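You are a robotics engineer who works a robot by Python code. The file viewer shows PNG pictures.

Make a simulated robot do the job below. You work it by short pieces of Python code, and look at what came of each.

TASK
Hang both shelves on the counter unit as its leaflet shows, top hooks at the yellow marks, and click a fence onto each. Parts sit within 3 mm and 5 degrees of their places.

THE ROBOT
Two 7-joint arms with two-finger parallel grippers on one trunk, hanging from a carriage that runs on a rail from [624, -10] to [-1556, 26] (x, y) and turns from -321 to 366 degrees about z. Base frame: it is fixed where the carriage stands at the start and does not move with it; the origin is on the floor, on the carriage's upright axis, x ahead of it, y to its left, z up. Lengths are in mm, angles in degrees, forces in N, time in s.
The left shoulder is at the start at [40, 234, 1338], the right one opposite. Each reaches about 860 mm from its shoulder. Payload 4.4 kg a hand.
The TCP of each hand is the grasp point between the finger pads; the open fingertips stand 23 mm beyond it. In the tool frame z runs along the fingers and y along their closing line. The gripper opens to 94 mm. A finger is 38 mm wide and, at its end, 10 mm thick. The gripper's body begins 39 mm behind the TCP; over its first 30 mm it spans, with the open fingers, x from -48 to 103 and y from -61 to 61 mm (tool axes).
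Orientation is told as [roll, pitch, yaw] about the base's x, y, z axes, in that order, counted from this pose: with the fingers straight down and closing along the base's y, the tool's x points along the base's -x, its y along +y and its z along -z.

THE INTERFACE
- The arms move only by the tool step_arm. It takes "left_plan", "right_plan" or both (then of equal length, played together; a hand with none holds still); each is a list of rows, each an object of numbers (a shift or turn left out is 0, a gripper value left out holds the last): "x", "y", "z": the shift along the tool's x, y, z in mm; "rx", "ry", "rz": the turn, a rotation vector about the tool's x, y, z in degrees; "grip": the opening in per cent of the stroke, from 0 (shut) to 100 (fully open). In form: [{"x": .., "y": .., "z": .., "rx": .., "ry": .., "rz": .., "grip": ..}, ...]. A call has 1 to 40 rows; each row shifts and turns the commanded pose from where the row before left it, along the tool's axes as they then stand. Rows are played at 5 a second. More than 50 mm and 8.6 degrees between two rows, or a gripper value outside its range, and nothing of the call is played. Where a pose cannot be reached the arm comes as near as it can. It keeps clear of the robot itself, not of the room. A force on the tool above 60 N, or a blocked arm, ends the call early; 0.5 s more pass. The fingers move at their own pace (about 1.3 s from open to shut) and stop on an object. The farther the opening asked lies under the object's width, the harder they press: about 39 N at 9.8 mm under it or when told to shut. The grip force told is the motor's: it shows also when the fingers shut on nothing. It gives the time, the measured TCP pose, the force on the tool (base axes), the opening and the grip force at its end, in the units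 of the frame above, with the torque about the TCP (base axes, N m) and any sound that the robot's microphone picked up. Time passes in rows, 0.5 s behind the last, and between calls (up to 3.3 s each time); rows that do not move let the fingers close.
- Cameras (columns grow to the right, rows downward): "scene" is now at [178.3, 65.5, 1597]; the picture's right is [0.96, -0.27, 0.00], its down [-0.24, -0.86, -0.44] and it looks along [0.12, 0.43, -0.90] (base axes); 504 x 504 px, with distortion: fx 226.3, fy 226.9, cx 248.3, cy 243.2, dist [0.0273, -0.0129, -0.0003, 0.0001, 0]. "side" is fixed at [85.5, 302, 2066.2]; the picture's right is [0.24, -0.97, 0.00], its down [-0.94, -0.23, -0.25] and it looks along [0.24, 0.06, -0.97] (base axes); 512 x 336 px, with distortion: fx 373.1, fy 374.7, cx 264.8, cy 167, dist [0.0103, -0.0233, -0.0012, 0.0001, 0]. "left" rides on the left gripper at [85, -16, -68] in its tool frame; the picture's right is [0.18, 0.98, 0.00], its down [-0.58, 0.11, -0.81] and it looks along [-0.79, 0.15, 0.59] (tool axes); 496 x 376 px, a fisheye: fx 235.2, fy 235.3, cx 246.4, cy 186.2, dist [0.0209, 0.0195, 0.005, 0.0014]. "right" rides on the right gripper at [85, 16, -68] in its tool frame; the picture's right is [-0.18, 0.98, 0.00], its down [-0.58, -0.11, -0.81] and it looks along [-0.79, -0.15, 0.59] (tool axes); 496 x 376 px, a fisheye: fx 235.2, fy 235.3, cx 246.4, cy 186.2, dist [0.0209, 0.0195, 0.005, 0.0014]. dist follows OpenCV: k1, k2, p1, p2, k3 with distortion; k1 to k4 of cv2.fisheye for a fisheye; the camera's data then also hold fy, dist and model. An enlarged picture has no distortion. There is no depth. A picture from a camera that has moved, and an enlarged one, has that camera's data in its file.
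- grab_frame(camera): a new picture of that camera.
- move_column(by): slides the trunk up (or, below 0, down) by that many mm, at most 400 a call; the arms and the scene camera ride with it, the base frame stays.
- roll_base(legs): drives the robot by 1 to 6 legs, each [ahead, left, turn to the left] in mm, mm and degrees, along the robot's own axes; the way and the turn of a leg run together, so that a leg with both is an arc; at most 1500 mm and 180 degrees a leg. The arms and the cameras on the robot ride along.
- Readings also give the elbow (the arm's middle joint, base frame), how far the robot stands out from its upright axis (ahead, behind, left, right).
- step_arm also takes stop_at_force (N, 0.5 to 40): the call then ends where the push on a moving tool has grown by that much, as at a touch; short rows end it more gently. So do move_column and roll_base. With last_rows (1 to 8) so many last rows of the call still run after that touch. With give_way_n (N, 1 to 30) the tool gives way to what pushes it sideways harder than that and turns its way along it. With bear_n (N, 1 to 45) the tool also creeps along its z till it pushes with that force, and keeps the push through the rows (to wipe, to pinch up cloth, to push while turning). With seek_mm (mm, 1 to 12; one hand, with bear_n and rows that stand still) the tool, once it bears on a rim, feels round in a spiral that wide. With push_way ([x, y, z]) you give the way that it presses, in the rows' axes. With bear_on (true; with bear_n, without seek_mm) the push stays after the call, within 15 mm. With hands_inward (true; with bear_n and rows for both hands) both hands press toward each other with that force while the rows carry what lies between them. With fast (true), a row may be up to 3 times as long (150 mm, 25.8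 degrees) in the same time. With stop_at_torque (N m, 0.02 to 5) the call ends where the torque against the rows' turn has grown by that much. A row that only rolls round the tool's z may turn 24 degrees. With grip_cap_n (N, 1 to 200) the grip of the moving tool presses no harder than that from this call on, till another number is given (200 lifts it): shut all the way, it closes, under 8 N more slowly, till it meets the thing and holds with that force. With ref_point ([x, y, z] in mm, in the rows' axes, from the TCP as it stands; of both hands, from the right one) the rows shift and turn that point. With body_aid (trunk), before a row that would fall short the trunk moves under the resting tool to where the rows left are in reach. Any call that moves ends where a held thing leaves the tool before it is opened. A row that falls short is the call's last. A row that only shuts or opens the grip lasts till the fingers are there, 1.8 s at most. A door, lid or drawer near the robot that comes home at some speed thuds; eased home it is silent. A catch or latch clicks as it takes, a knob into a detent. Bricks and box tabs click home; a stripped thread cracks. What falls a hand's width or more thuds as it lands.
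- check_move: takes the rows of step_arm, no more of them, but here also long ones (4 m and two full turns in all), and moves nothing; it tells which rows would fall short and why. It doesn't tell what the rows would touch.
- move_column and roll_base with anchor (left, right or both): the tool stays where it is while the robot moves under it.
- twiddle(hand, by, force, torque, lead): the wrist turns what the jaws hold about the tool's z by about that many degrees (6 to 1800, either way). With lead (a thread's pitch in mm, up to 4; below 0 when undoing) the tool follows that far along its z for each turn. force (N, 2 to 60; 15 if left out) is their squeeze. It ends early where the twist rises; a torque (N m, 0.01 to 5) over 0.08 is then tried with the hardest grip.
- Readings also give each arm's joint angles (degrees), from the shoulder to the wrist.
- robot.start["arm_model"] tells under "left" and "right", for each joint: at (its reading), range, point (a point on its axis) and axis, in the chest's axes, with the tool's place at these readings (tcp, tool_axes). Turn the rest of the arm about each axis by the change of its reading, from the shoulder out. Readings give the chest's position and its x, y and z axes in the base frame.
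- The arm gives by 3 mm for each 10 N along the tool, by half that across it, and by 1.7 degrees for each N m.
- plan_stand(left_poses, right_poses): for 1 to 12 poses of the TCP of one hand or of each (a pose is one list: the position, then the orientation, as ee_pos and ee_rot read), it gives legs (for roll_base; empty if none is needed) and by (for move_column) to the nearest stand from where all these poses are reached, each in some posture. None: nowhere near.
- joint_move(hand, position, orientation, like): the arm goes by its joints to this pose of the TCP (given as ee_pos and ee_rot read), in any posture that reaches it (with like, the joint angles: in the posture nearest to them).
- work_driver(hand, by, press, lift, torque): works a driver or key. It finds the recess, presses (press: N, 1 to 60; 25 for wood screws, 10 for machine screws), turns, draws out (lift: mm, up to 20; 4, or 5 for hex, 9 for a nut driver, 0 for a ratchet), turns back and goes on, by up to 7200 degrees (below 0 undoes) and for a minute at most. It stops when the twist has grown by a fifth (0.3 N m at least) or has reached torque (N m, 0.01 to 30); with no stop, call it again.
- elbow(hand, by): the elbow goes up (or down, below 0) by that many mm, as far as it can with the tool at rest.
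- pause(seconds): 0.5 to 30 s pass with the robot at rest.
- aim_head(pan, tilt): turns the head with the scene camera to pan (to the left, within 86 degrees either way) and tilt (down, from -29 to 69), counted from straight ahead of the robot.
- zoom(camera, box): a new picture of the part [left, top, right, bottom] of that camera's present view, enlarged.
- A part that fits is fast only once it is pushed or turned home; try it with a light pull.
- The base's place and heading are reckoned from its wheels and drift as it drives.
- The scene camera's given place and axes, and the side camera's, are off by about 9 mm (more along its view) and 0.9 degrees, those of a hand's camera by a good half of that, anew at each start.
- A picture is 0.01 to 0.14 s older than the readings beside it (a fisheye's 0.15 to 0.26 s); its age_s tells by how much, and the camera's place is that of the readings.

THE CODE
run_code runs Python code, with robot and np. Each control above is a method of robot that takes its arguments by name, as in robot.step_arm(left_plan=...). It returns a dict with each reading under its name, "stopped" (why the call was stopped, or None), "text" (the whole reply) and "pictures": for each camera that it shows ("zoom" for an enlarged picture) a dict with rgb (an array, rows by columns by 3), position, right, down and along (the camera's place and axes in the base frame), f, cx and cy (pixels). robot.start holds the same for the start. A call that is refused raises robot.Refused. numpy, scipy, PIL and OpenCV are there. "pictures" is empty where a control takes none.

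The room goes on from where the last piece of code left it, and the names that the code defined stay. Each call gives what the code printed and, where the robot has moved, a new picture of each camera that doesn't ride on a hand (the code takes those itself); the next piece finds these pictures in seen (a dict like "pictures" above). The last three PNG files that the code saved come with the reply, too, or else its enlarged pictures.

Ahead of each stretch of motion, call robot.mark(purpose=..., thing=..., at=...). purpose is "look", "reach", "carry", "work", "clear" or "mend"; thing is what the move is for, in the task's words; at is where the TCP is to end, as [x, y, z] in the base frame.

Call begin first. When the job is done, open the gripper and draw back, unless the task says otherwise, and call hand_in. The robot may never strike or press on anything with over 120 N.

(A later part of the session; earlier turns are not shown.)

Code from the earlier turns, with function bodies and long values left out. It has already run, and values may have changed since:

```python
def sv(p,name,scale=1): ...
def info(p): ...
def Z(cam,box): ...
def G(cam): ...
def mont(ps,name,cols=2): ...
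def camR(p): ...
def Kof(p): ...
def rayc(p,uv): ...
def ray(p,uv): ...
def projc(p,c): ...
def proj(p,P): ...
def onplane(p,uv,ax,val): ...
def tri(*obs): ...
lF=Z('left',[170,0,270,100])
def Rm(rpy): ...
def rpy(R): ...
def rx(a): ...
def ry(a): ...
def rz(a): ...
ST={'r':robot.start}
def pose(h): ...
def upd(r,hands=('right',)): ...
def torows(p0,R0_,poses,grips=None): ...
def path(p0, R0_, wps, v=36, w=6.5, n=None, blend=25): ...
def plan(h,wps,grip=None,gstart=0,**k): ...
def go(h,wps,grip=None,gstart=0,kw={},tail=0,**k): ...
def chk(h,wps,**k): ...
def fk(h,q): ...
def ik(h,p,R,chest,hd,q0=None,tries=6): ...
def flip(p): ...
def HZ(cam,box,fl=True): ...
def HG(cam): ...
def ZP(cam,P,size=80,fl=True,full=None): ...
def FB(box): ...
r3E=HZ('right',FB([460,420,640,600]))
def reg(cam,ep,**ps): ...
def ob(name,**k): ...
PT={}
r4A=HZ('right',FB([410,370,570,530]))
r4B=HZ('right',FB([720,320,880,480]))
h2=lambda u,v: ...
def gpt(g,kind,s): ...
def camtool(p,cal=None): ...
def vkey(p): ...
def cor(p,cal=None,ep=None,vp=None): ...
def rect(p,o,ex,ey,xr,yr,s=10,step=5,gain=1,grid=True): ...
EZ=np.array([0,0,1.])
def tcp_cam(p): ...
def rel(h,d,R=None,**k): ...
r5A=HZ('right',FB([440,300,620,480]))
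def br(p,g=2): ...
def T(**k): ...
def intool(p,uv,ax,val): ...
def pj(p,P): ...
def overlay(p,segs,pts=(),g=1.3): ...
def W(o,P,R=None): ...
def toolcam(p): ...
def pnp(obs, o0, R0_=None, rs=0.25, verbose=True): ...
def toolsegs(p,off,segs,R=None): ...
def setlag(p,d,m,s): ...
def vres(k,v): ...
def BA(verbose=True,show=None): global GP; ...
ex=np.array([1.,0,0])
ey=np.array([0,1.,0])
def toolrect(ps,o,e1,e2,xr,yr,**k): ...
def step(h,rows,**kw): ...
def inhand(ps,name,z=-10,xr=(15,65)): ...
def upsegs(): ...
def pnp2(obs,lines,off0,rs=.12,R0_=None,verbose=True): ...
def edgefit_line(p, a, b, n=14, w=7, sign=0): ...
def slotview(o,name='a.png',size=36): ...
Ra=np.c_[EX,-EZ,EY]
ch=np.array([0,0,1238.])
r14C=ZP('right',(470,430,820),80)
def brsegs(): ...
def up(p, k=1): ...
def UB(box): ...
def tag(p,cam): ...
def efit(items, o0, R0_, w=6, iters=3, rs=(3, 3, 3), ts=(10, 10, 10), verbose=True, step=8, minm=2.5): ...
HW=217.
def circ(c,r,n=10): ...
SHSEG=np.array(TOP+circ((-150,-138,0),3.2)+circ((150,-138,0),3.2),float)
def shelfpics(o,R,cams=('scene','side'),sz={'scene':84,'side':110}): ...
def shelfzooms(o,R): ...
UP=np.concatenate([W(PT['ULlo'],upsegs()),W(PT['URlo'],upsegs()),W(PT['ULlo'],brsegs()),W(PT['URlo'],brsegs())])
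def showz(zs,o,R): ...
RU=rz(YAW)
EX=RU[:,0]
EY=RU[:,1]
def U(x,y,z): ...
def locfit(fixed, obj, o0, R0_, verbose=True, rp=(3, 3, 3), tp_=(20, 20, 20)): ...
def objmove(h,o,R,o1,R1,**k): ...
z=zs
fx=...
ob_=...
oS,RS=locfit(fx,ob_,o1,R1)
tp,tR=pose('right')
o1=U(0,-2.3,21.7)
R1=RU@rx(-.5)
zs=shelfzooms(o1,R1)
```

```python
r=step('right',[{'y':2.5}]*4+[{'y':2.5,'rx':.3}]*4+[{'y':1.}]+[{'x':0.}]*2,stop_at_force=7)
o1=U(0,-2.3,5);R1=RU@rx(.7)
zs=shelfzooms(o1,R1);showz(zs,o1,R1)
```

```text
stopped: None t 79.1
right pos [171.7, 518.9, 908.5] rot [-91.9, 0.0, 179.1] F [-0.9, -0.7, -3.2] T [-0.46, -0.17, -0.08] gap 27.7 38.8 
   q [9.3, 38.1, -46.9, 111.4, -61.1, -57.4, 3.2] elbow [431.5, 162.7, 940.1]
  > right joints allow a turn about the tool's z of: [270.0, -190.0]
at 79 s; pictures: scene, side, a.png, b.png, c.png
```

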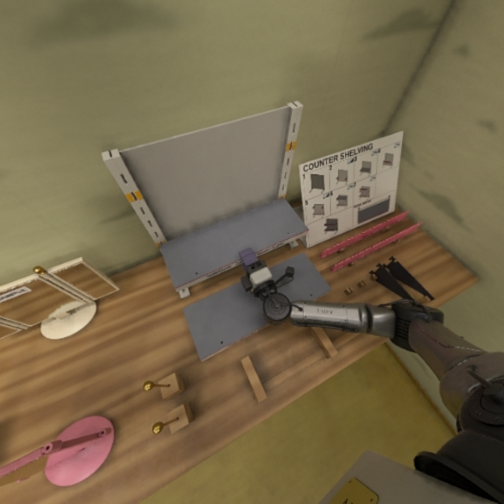

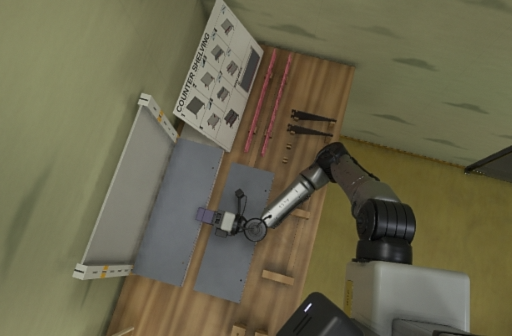

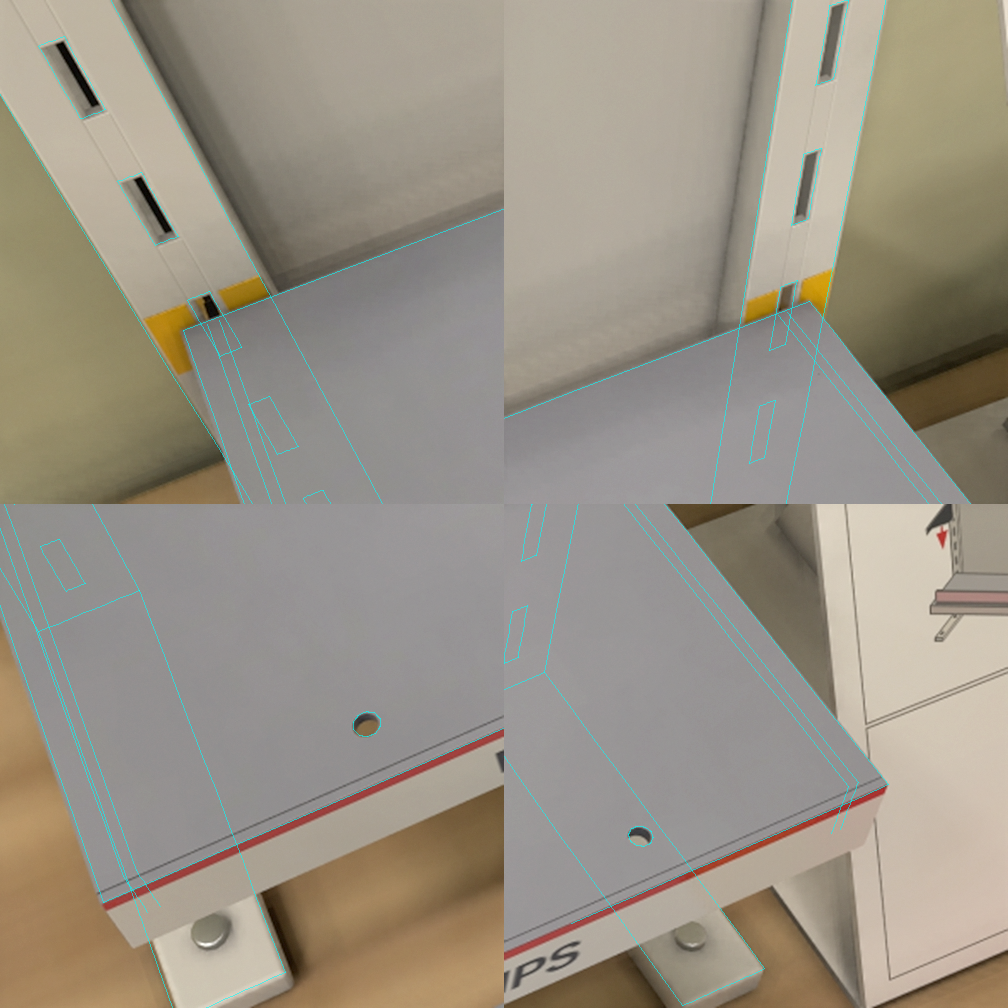

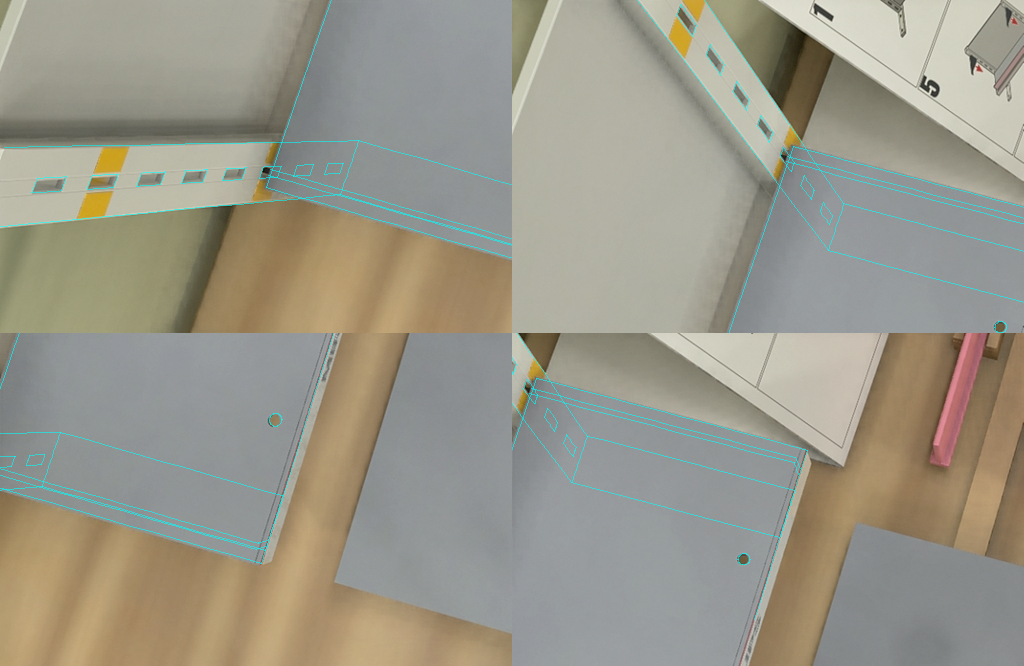

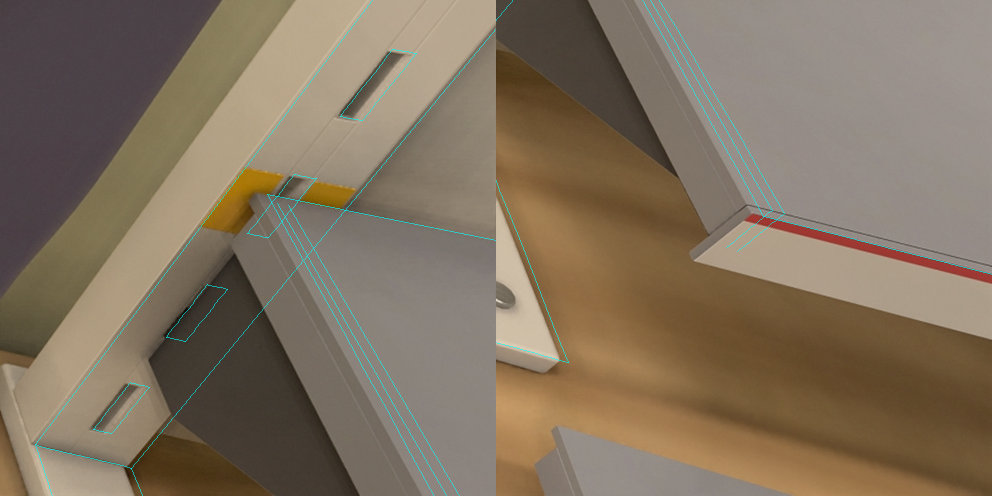

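```python
r=step('right',[{'y':.8,'rx':-.25},{'y':.4,'rx':-.25},{'x':0.},{'x':0.}])
robot.mark(purpose='clear',thing='lower shelf',at=[171,465,912])
r=step('right',[{'grip':45}])
Rf=Rm([0,0,178.9])
p,R=pose('right')
fc=np.array([630.9,399.4,838.7])
wps=[(p-EY*55+[0,0,3],R),((330,420,990),rx(-45)@Ra),(fc+[0,0,100],Rf),(fc+[0,0,45],Rf)]
chk('right',wps,blend=40)
for nm,q in dict(pick=fc+[0,0,-10],place=(172,537,960),place2=(172,537,1160)).items():
    for Rr,n2 in((Rf,'179'),(Rm([0,0,-1.1]),'-1')):
        o=ik('right',q,Rr,ch,96.9,q0=[50,60,-70,80,70,-70,-40 if n2=='179' else 120],tries=1)[0];print(nm,n2,o[0],o[2].round(),o[3].round())
```

```text
stopped: None t 80.0
right pos [172.0, 518.8, 908.4] rot [-91.9, 0.0, 179.1] F [-0.5, -0.2, -0.2] T [-0.2, -0.26, -0.3] gap 27.7 38.9 
   q [9.2, 38.1, -46.9, 111.4, -61.1, -57.4, 3.2] elbow [429.6, 161.8, 937.8]
  > right joints allow a turn about the tool's z of: [270.0, -190.0]
stopped: None t 82.0
right pos [172.9, 517.3, 906.8] rot [-91.4, -0.3, 179.1] F [-0.7, -0.7, -0.4] T [0.01, 0.0, -0.02] gap 41.8 0.1 
   q [9.1, 38.1, -46.9, 111.6, -60.5, -57.4, 3.0] elbow [431.2, 161.7, 938.2]
  > right joints allow a turn about the tool's z of: [270.0, -190.0]
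every row is in reach
pick 179 0.0 [ 13.  86. -51.  80.  92. -52. -90.] [ 593.  143. 1190.]
pick -1 0.0 [ 13.  86. -51.  80.  92. -52.  90.] [ 593.  143. 1191.]
place 179 0.0 [ 79.  47. -94. 103.  80. -80. -25.] [ 446.  369. 1183.]
place -1 0.0 [ 73.  47. -85. 103.  77. -85. 154.] [ 446.  363. 1157.]
place2 179 0.0 [ 99.  48. -88. 104.  98. -96. -25.] [ 449.  368. 1281.]
place2 -1 0.0 [ 110.   47. -104.  104.  104.  -88.  154.] [ 447.  360. 1328.]
at 82 s; pictures: scene, side
```

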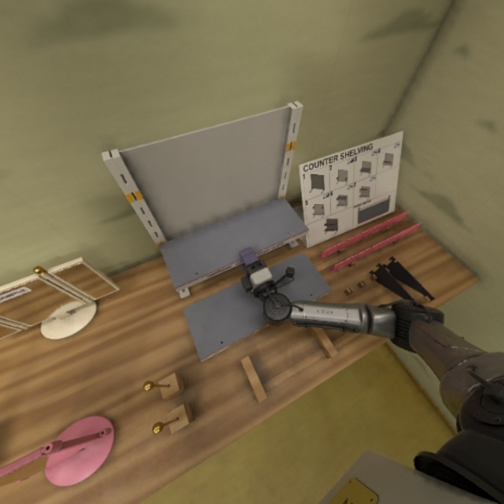

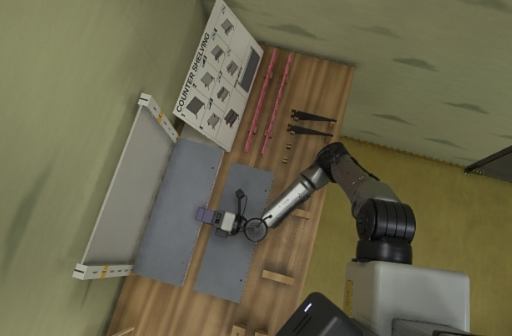

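```python
p,R=pose('right')
pl=path(p,R,wps,blend=40)
rows=torows(p,R,pl);rows[8]['grip']=32.
robot.mark(purpose='reach',thing='near fence',at=(fc+[0,0,-10]).tolist())
r=step('right',rows+[{'x':0.}]*2)
R20=HG('right');sv(flip(R20),'a.png',2)
o1=U(0,-2.3,5);R1=RU@rx(.7)
zs=shelfzooms(o1,R1);ims=[overlay(cor(p),np.concatenate([W(o1,SHSEG,R1),UP])) for p in zs];mont(ims[:4],'b.png');mont(ims[4:],'c.png')
```

```text
stopped: None t 87.0
right pos [629.6, 401.1, 879.9] rot [-0.3, -0.2, 179.3] F [0.5, 0.9, -0.3] T [-0.02, 0.01, -0.02] gap 29.9 0.1 
   q [-31.3, 97.9, -13.2, 85.3, 104.1, -46.3, -91.4] elbow [592.2, 162.8, 1259.6]
  > right joints allow a turn about the tool's z of: [300.0, -80.0]
at 87 s; pictures: scene, side, a.png, b.png, c.png
```

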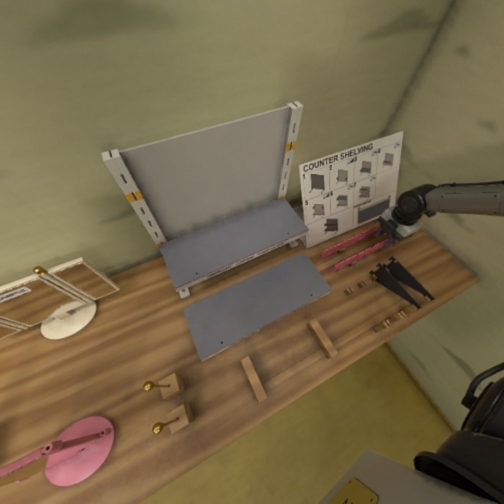

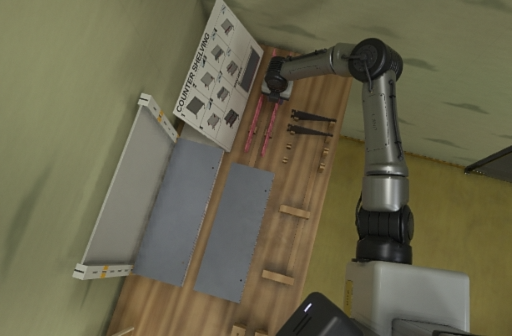

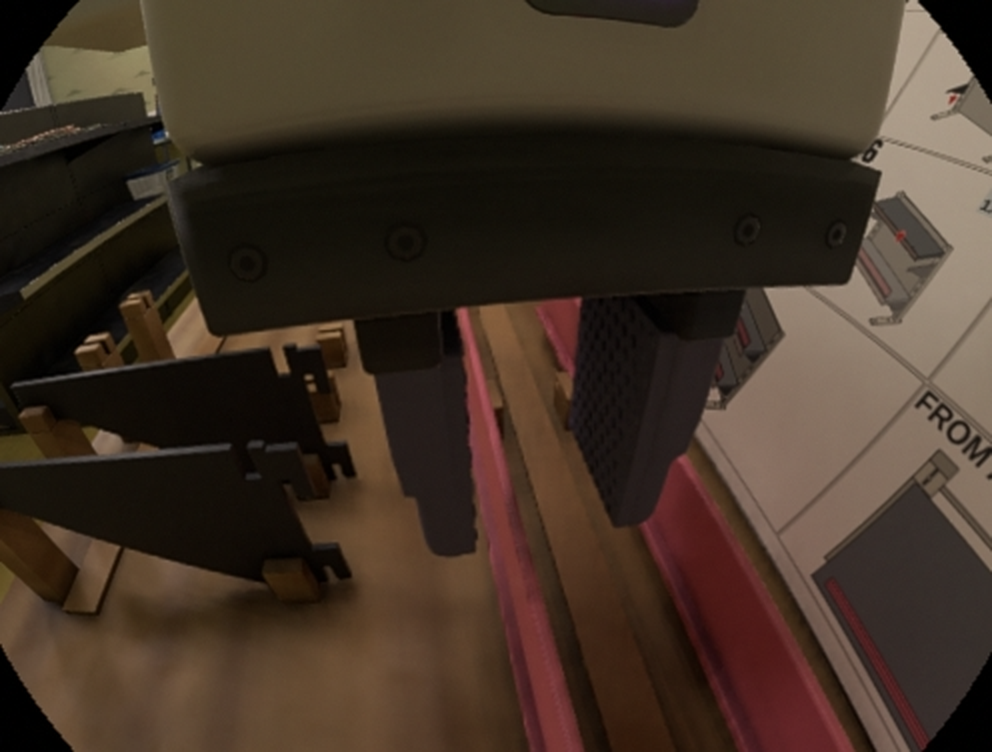

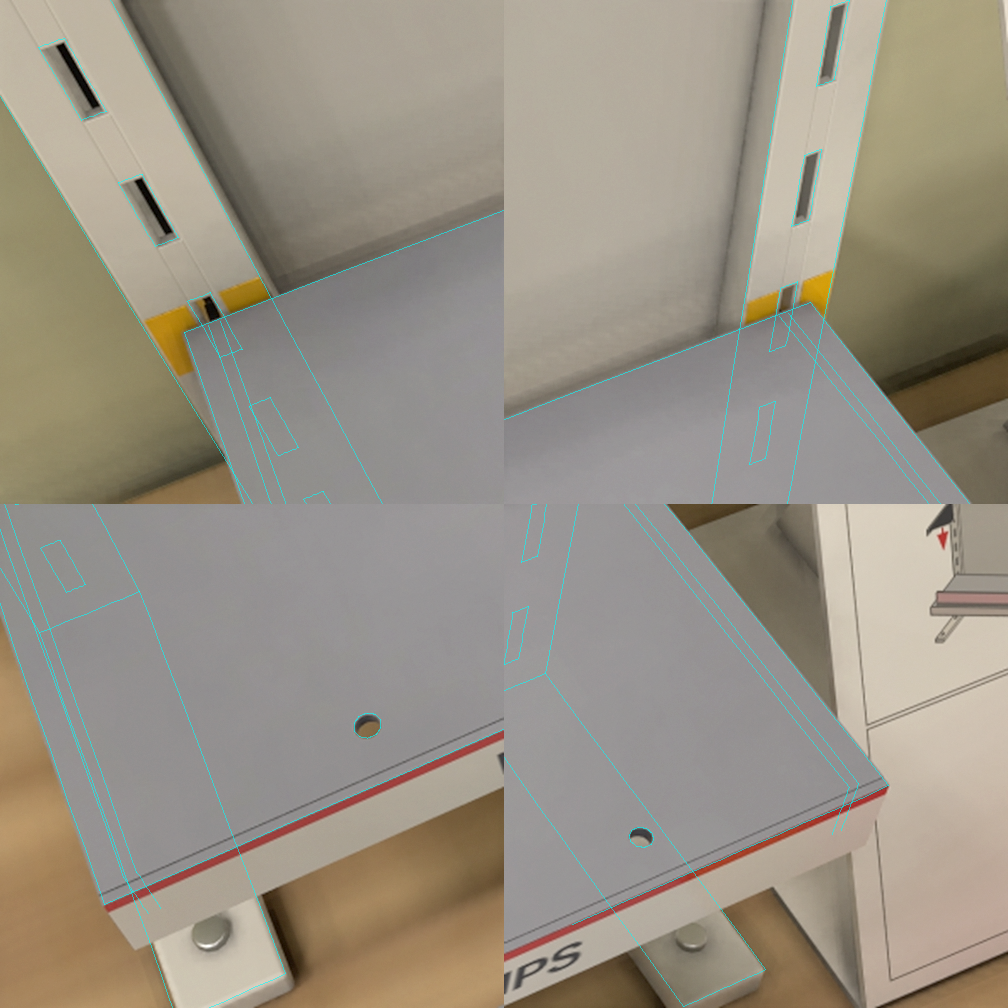

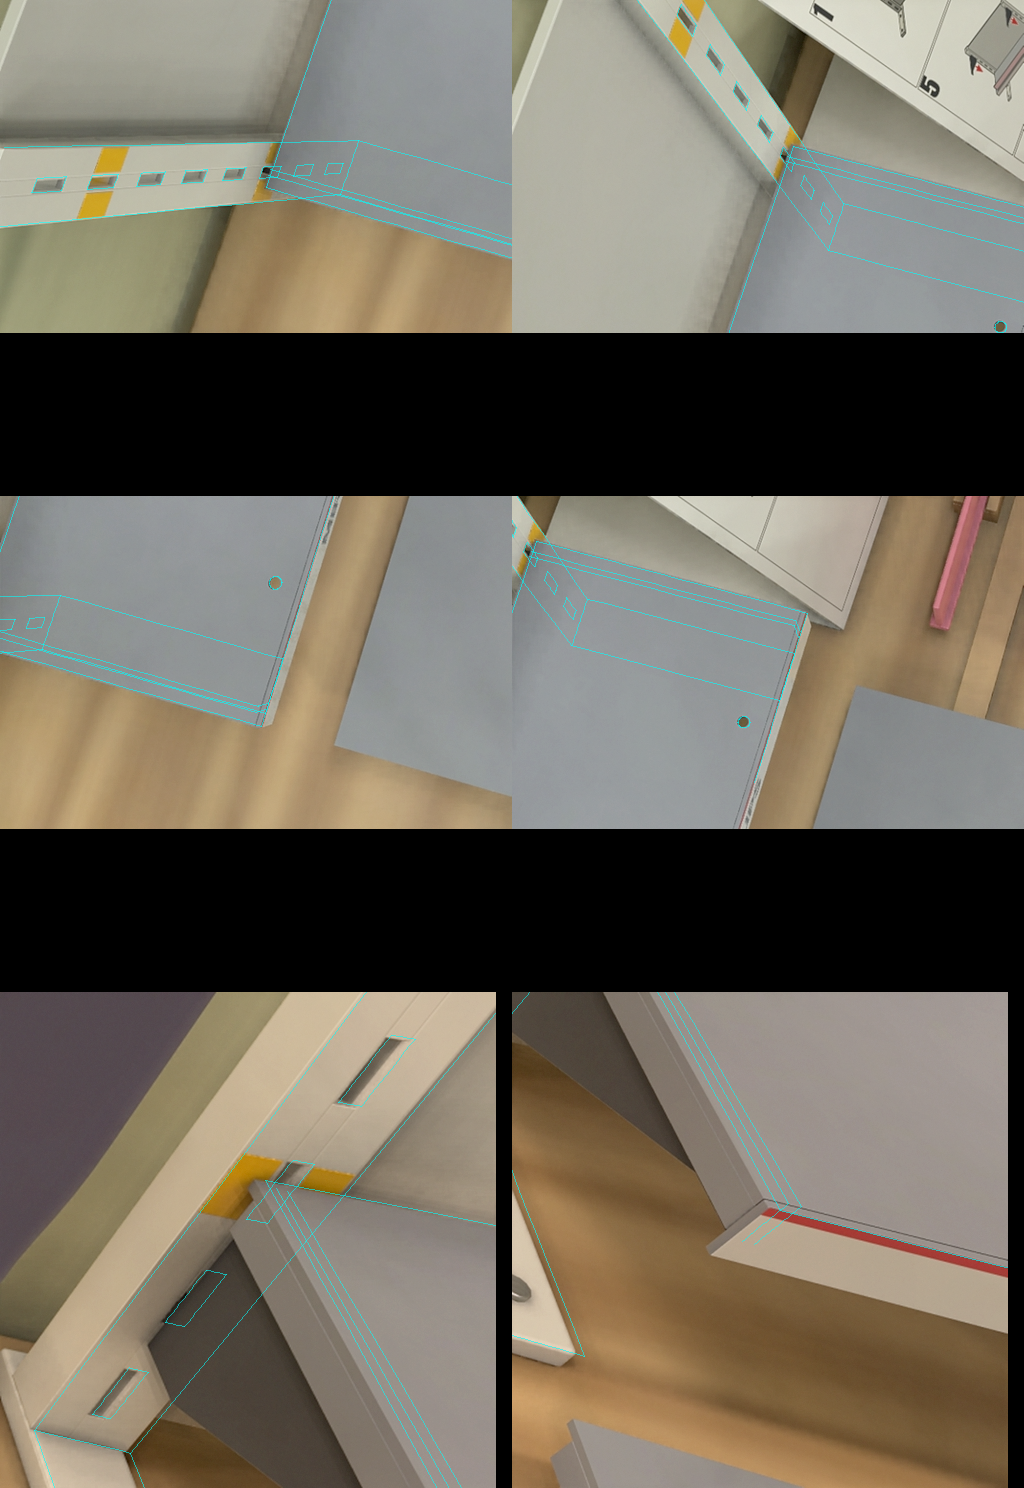

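```python
r20A=HZ('right',FB([470,590,630,750]));r20B=HZ('right',FB([440,300,600,460]));r20C=HZ('right',FB([220,330,380,490]));r20D=HZ('right',FB([220,430,400,610]))
reg('right',1,r20A=r20A,r20B=r20B,r20C=r20C,r20D=r20D)
mont([br(p,2) for p in (r20A,r20B,r20C,r20D)],'a.png')
f1=PT['f1Ltop']
mont([rect(cor(p),f1,EX,EZ,(-5,75),(-62,5),s=8,gain=2) for p in (r3E,r4A,r5A,r14C)],'b.png')
mont([rect(cor(r14C),f1,EY,EZ,(-15,15),(-50,5),s=14,gain=2),rect(cor(lF),f1,EY,EZ,(-15,15),(-50,5),s=14,gain=2),rect(cor(r4B),f1,EX,EZ,(290,400),(-62,5),s=7,gain=2)],'c.png',3)
```

```text
at 87 s; pictures: a.png, b.png
```

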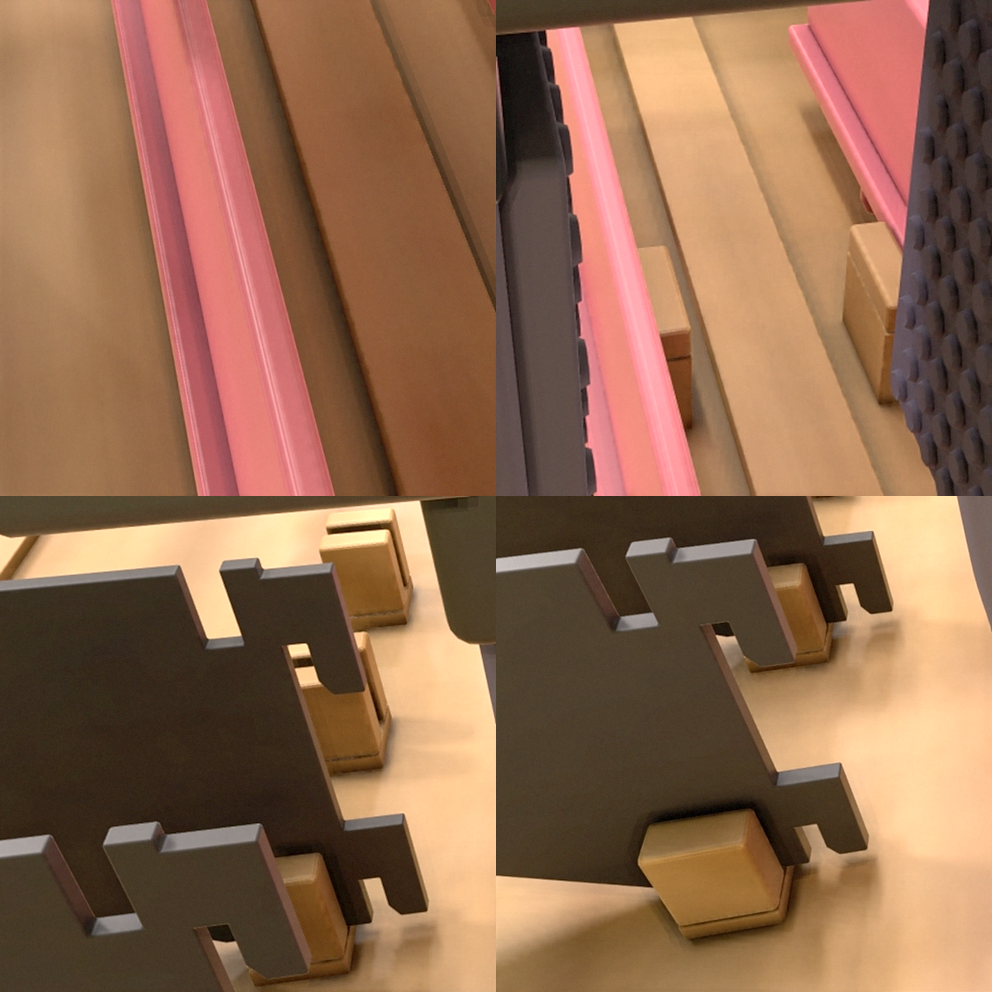

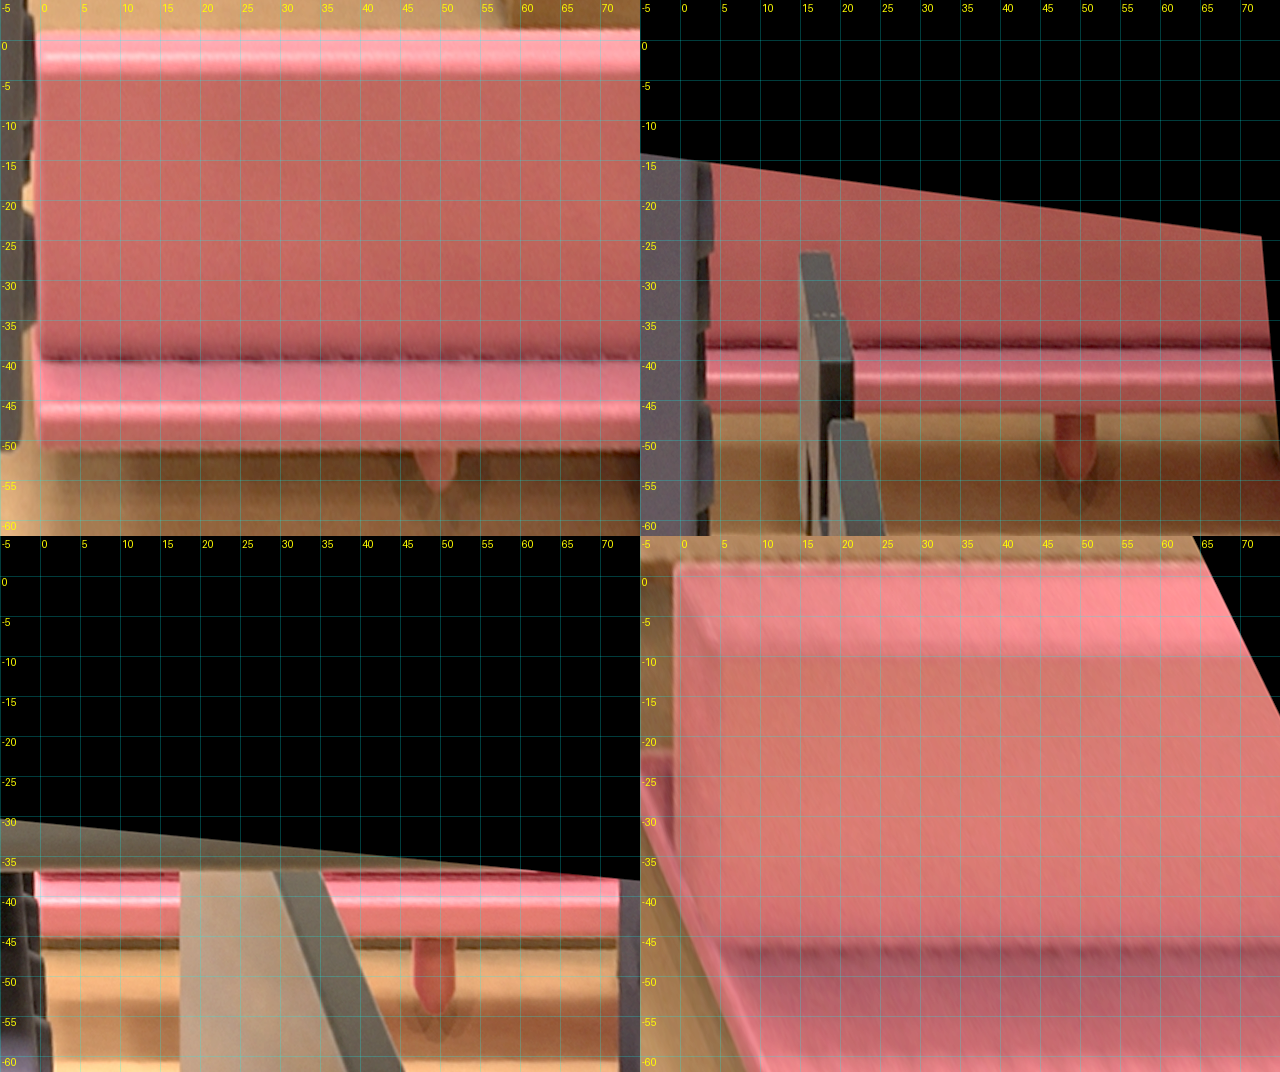

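```python
ob('b3n',r20C=(178,567));ob('b4n',r20C=(50,838),r20D=(583,551));ob('b3h',r20C=(331,566));ob('b4h',r20C=(260,828),r20D=(753,543))
BA(verbose=False)
t20,Q20=tcp_cam(r20A);print(t20,rpy(Q20),pose('right')[0]);print(PT['b3t'],PT['b3n'],PT['b4t'],PT['b4n'],PT['f1Ltop'],PT['f1Rtop'],PT['ULlo'],PT['URlo'])
zt_=t20[2]-838.7
print('right edge',intool(r20A,(207,0),2,zt_),intool(r20A,(334,495),2,zt_),intool(r20B,(583,28),2,zt_),intool(r20B,(696,495),2,zt_))
mont([rect(toolcam(p),(0,0,zt_),ex,ey,(-100,75),(-6,16),s=8,gain=2,step=4) for p in (r20A,r20B)],'a.png',1)
```

```text
[630.91 400.86 883.16] [ -0.23  -0.16 179.11] [629.6 401.1 879.9]
[545.76 181.15 860.39] [548.16 319.29 860.4 ] [600.51 180.13 860.34] [603.14 318.53 860.58] [430.63 403.03 839.51] [829.63 395.29 839.2 ] [-35.53 680.66 920.12] [384.53 673.23 920.28]
right edge [17.99  0.47 44.46] [60.52  0.72 44.46] [-136.17   -0.32   44.46] [-29.37   0.97  44.46]
at 87 s; pictures: a.png
```

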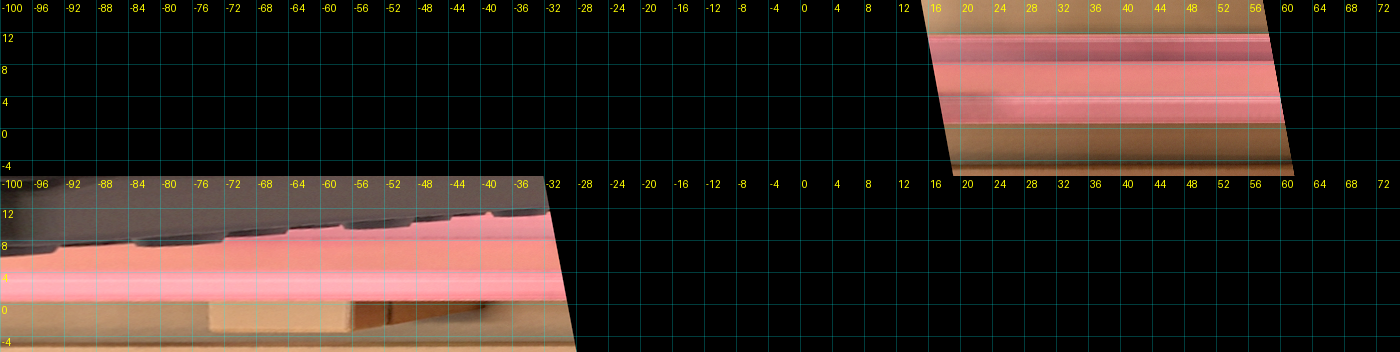

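```python
OU=(PT['ULlo']+PT['URlo'])/2;v=PT['URlo']-PT['ULlo'];YAW=np.degrees(np.arctan2(v[1],v[0]));RU=rz(YAW);EX=RU[:,0];EY=RU[:,1];print(OU,YAW)
UP=np.concatenate([W(U(s,0,0),g,RU) for s in(-210,210) for g in (upsegs(),)])
Rf=Rm([0,0,178.95])
r=rel('right',[-.7,-2.3,-53.3],R=Rf,v=22)
robot.mark(purpose='carry',thing='near fence to the lower shelf',at=U(0,-140.3,33).tolist())
r=step('right',[{'grip':0}])
r21A=HZ('right',FB([540,590,700,750]));r21B=HZ('right',FB([500,400,660,560]))
reg('right',1,r21A=r21A,r21B=r21B)
mont([rect(toolcam(p),(0,0,-9.5),ex,ey,(15,75),(-6,14),s=18,gain=2,step=2) for p in (r21A,r21B)],'a.png',1)
sv(flip(HG('right')),'b.png',2)
```

```text
[174.5  676.94 920.2 ] -1.0124325148847322
stopped: None t 88.4
right pos [629.4, 400.9, 828.6] rot [0.1, 0.3, 178.8] F [-0.5, -0.3, -0.2] T [0.01, -0.02, -0.01] gap 29.9 0.2 
   q [-66.8, 102.2, 10.9, 80.0, 111.9, -36.6, -94.1] elbow [581.6, 200.5, 1245.5]
  > right joints allow a turn about the tool's z of: [290.0, -70.0]
stopped: None t 89.4
right pos [629.6, 400.7, 828.5] rot [0.2, 0.2, 178.8] F [0.4, -0.2, -0.4] T [0.0, 0.11, 0.07] gap 3.5 39.3 
   q [-66.9, 102.2, 10.9, 80.0, 111.9, -36.6, -94.2] elbow [581.6, 200.5, 1245.5]
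  > right joints allow a turn about the tool's z of: [290.0, -70.0]
at 89 s; pictures: scene, side, a.png, b.png
```

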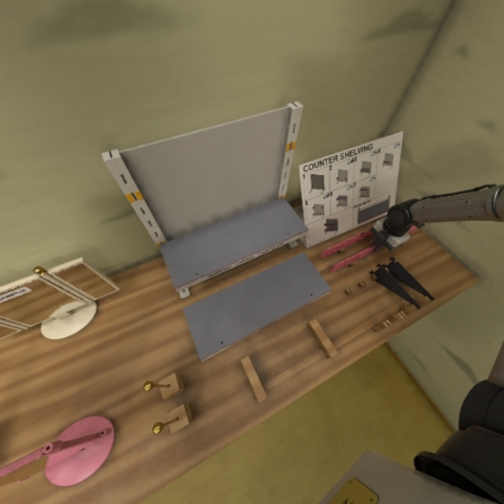

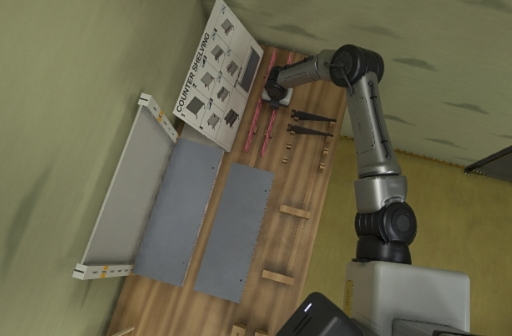

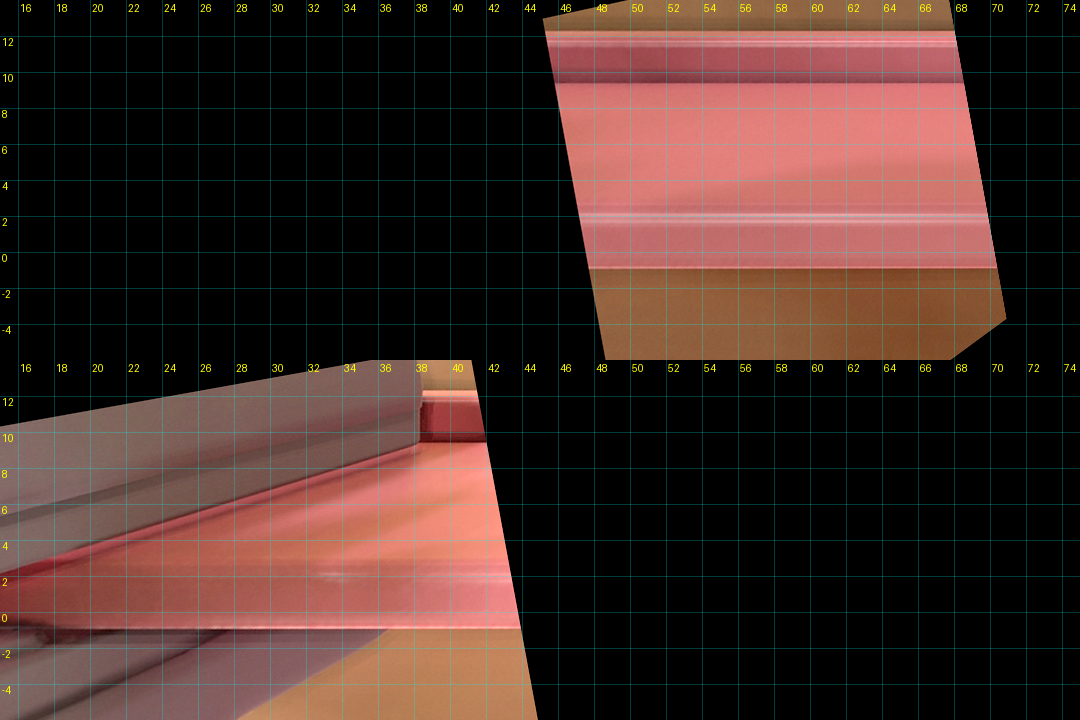

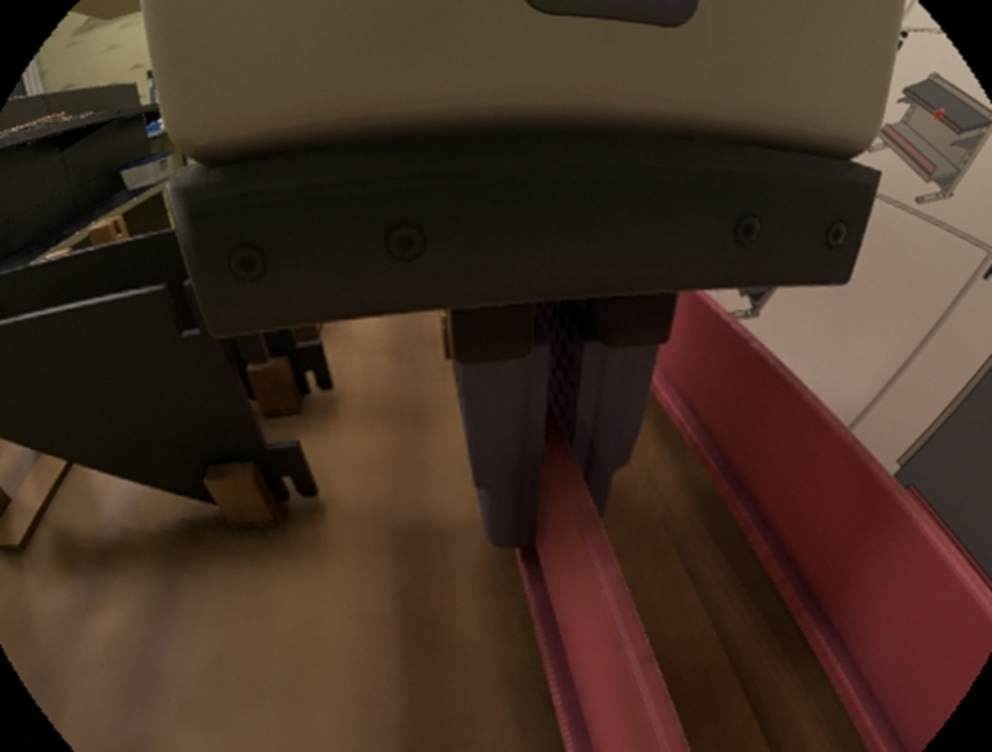

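```python
p,R=pose('right')
Rf2=rx(.5)@Rm([0,0,179.0])
hov=U(-.5,-140.3,57)
wps=[(p+[-3,0,95],R),((400,430,990),Rf2),(hov+[25,-20,18],Rf2),(hov,Rf2)]
c=robot.check_move(right_plan=plan('right',wps,blend=45))['text'];print(c)
if 'every row is in reach' in c:
    r=go('right',wps,blend=45,tail=2)
    def fenceview(zc,name='a.png'):
        gS=G('scene');gD=G('side');gL=G('left')
        ps=[tag(ZP('scene',U(s*170,-140,zc+15),36,full=gS),'scene') for s in(-1,1)]+[tag(ZP('side',U(s*170,-140,zc+15),45,full=gD),'side') for s in(-1,1)]+[tag(ZP('left',U(-170,-140,zc+20),45,full=gL),'left')]
        return ps
    fz=fenceview(3.3);mont([br(p,1.3) for p in fz],'a.png',3)
```

```text
every row is in reach
stopped: None t 93.8
right pos [170.5, 535.3, 978.4] rot [-0.4, -0.2, 179.1] F [0.3, 0.4, -1.7] T [0.01, -0.02, 0.04] gap 3.5 39.2 
   q [-66.8, 145.9, 38.3, 104.2, 102.6, -49.3, -25.5] elbow [383.5, 394.6, 1341.8]
  > right joints allow a turn about the tool's z of: [190.0, -140.0]
at 94 s; pictures: scene, side, a.png
```

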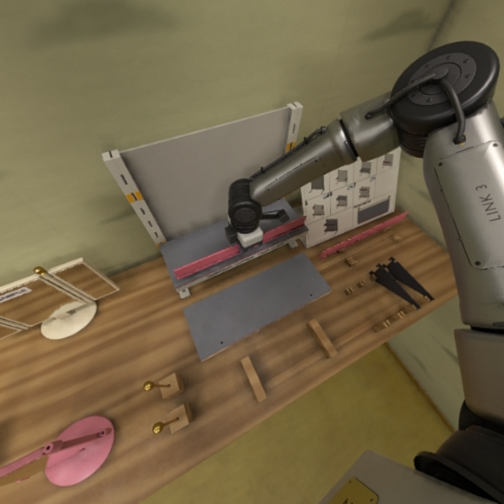

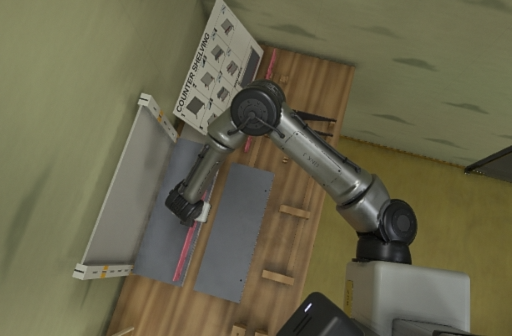

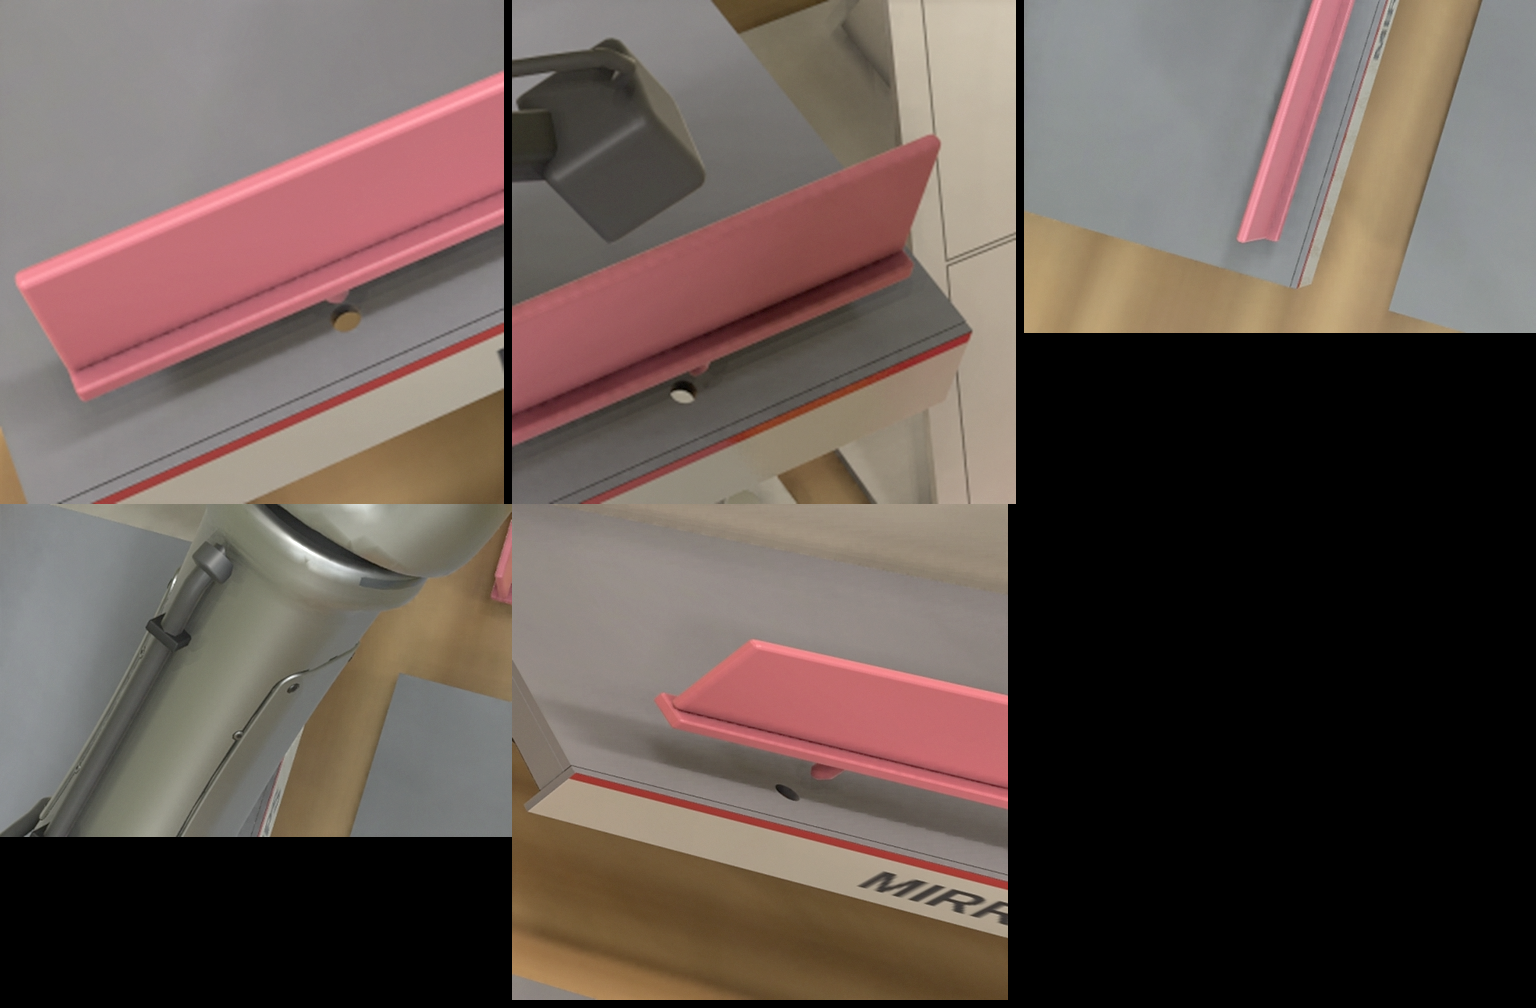

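```python
print(robot.check_move(right_plan=[{'z':5.}]*7)['text'])
print(robot.check_move(right_plan=[{'y':-3.},{'x':-3.}])['text'])
q=np.array(ST['r']['right_joint angles']);p,R=pose('right')
for dz in(0,-40,-80):
    o=ik('right',p+[0,0,-30],R,ch+[0,0,dz],96.9,q0=q,tries=1)[0];print(dz,o[0],o[2].round(),o[3].round())
```

```text
right hand would fall short: row 2, 3, 4, 5, 6, 7 (row 2: joint 1, 2 at its end (1 is at the shoulder); short by 4.0 mm and 0.0 degrees; another posture of the arm reaches the last pose; with body_aid the robot looks for a place from which the rows are in reach)
every row is in reach
0 14.0 [-66. 147.  33. 106. 102. -42. -25.] [ 379.  394. 1346.]
-40 0.0 [-66. 145.  40. 105. 103. -52. -26.] [ 390.  389. 1305.]
-80 0.0 [-63. 142.  44. 106. 105. -57. -27.] [ 405.  377. 1277.]
at 94 s; pictures: scene, side
```

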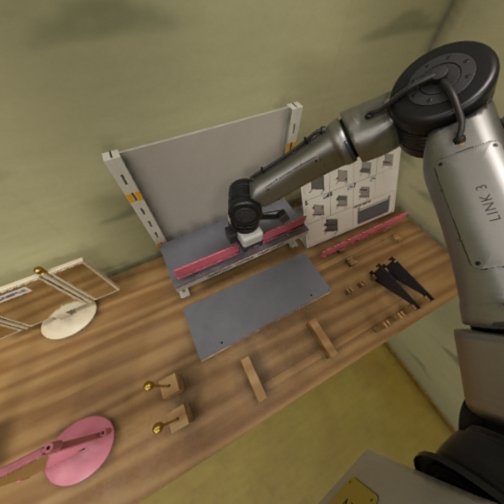

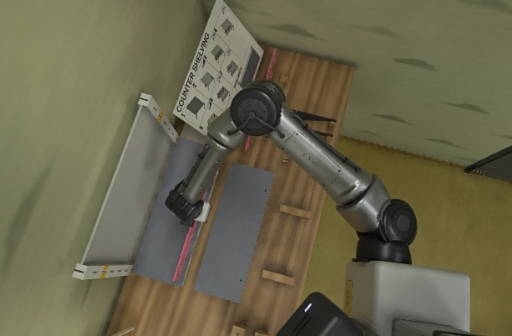

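```python
r=upd(robot.move_column(by=-70,anchor='right'),('right','left'));print(r['chest position'])
r=upd(robot.pause(seconds=0.5),())
print(robot.check_move(right_plan=[{'z':5.}]*7)['text'])
ch=np.array([0,0,1168.])
fz=fenceview(3.3);mont([br(p,1.3) for p in fz],'a.png',3)
```

```text
stopped: None t 95.6
right pos [170.8, 535.7, 979.1] rot [-0.4, -0.2, 179.0] F [0.8, -1.0, -1.0] T [0.01, 0.0, 0.02] gap 3.5 39.1 
   q [-59.1, 143.7, 40.6, 106.4, 108.4, -56.1, -28.4] elbow [397.9, 371.5, 1311.8]
left pos [-380.7, 306.8, 1129.8] rot [0.1, -0.1, 96.8] F [0.4, -1.0, -0.6] T [-0.01, -0.02, 0.0] gap 94.2 0.1 
   q [-11.9, 120.4, 20.3, 131.1, 116.9, -75.5, 46.2] elbow [-559.7, 43.6, 1358.6]
[-0.5, -0.9, 1170.8]
stopped: None t 96.1
every row is in reach
at 96 s; pictures: scene, side, a.png
```

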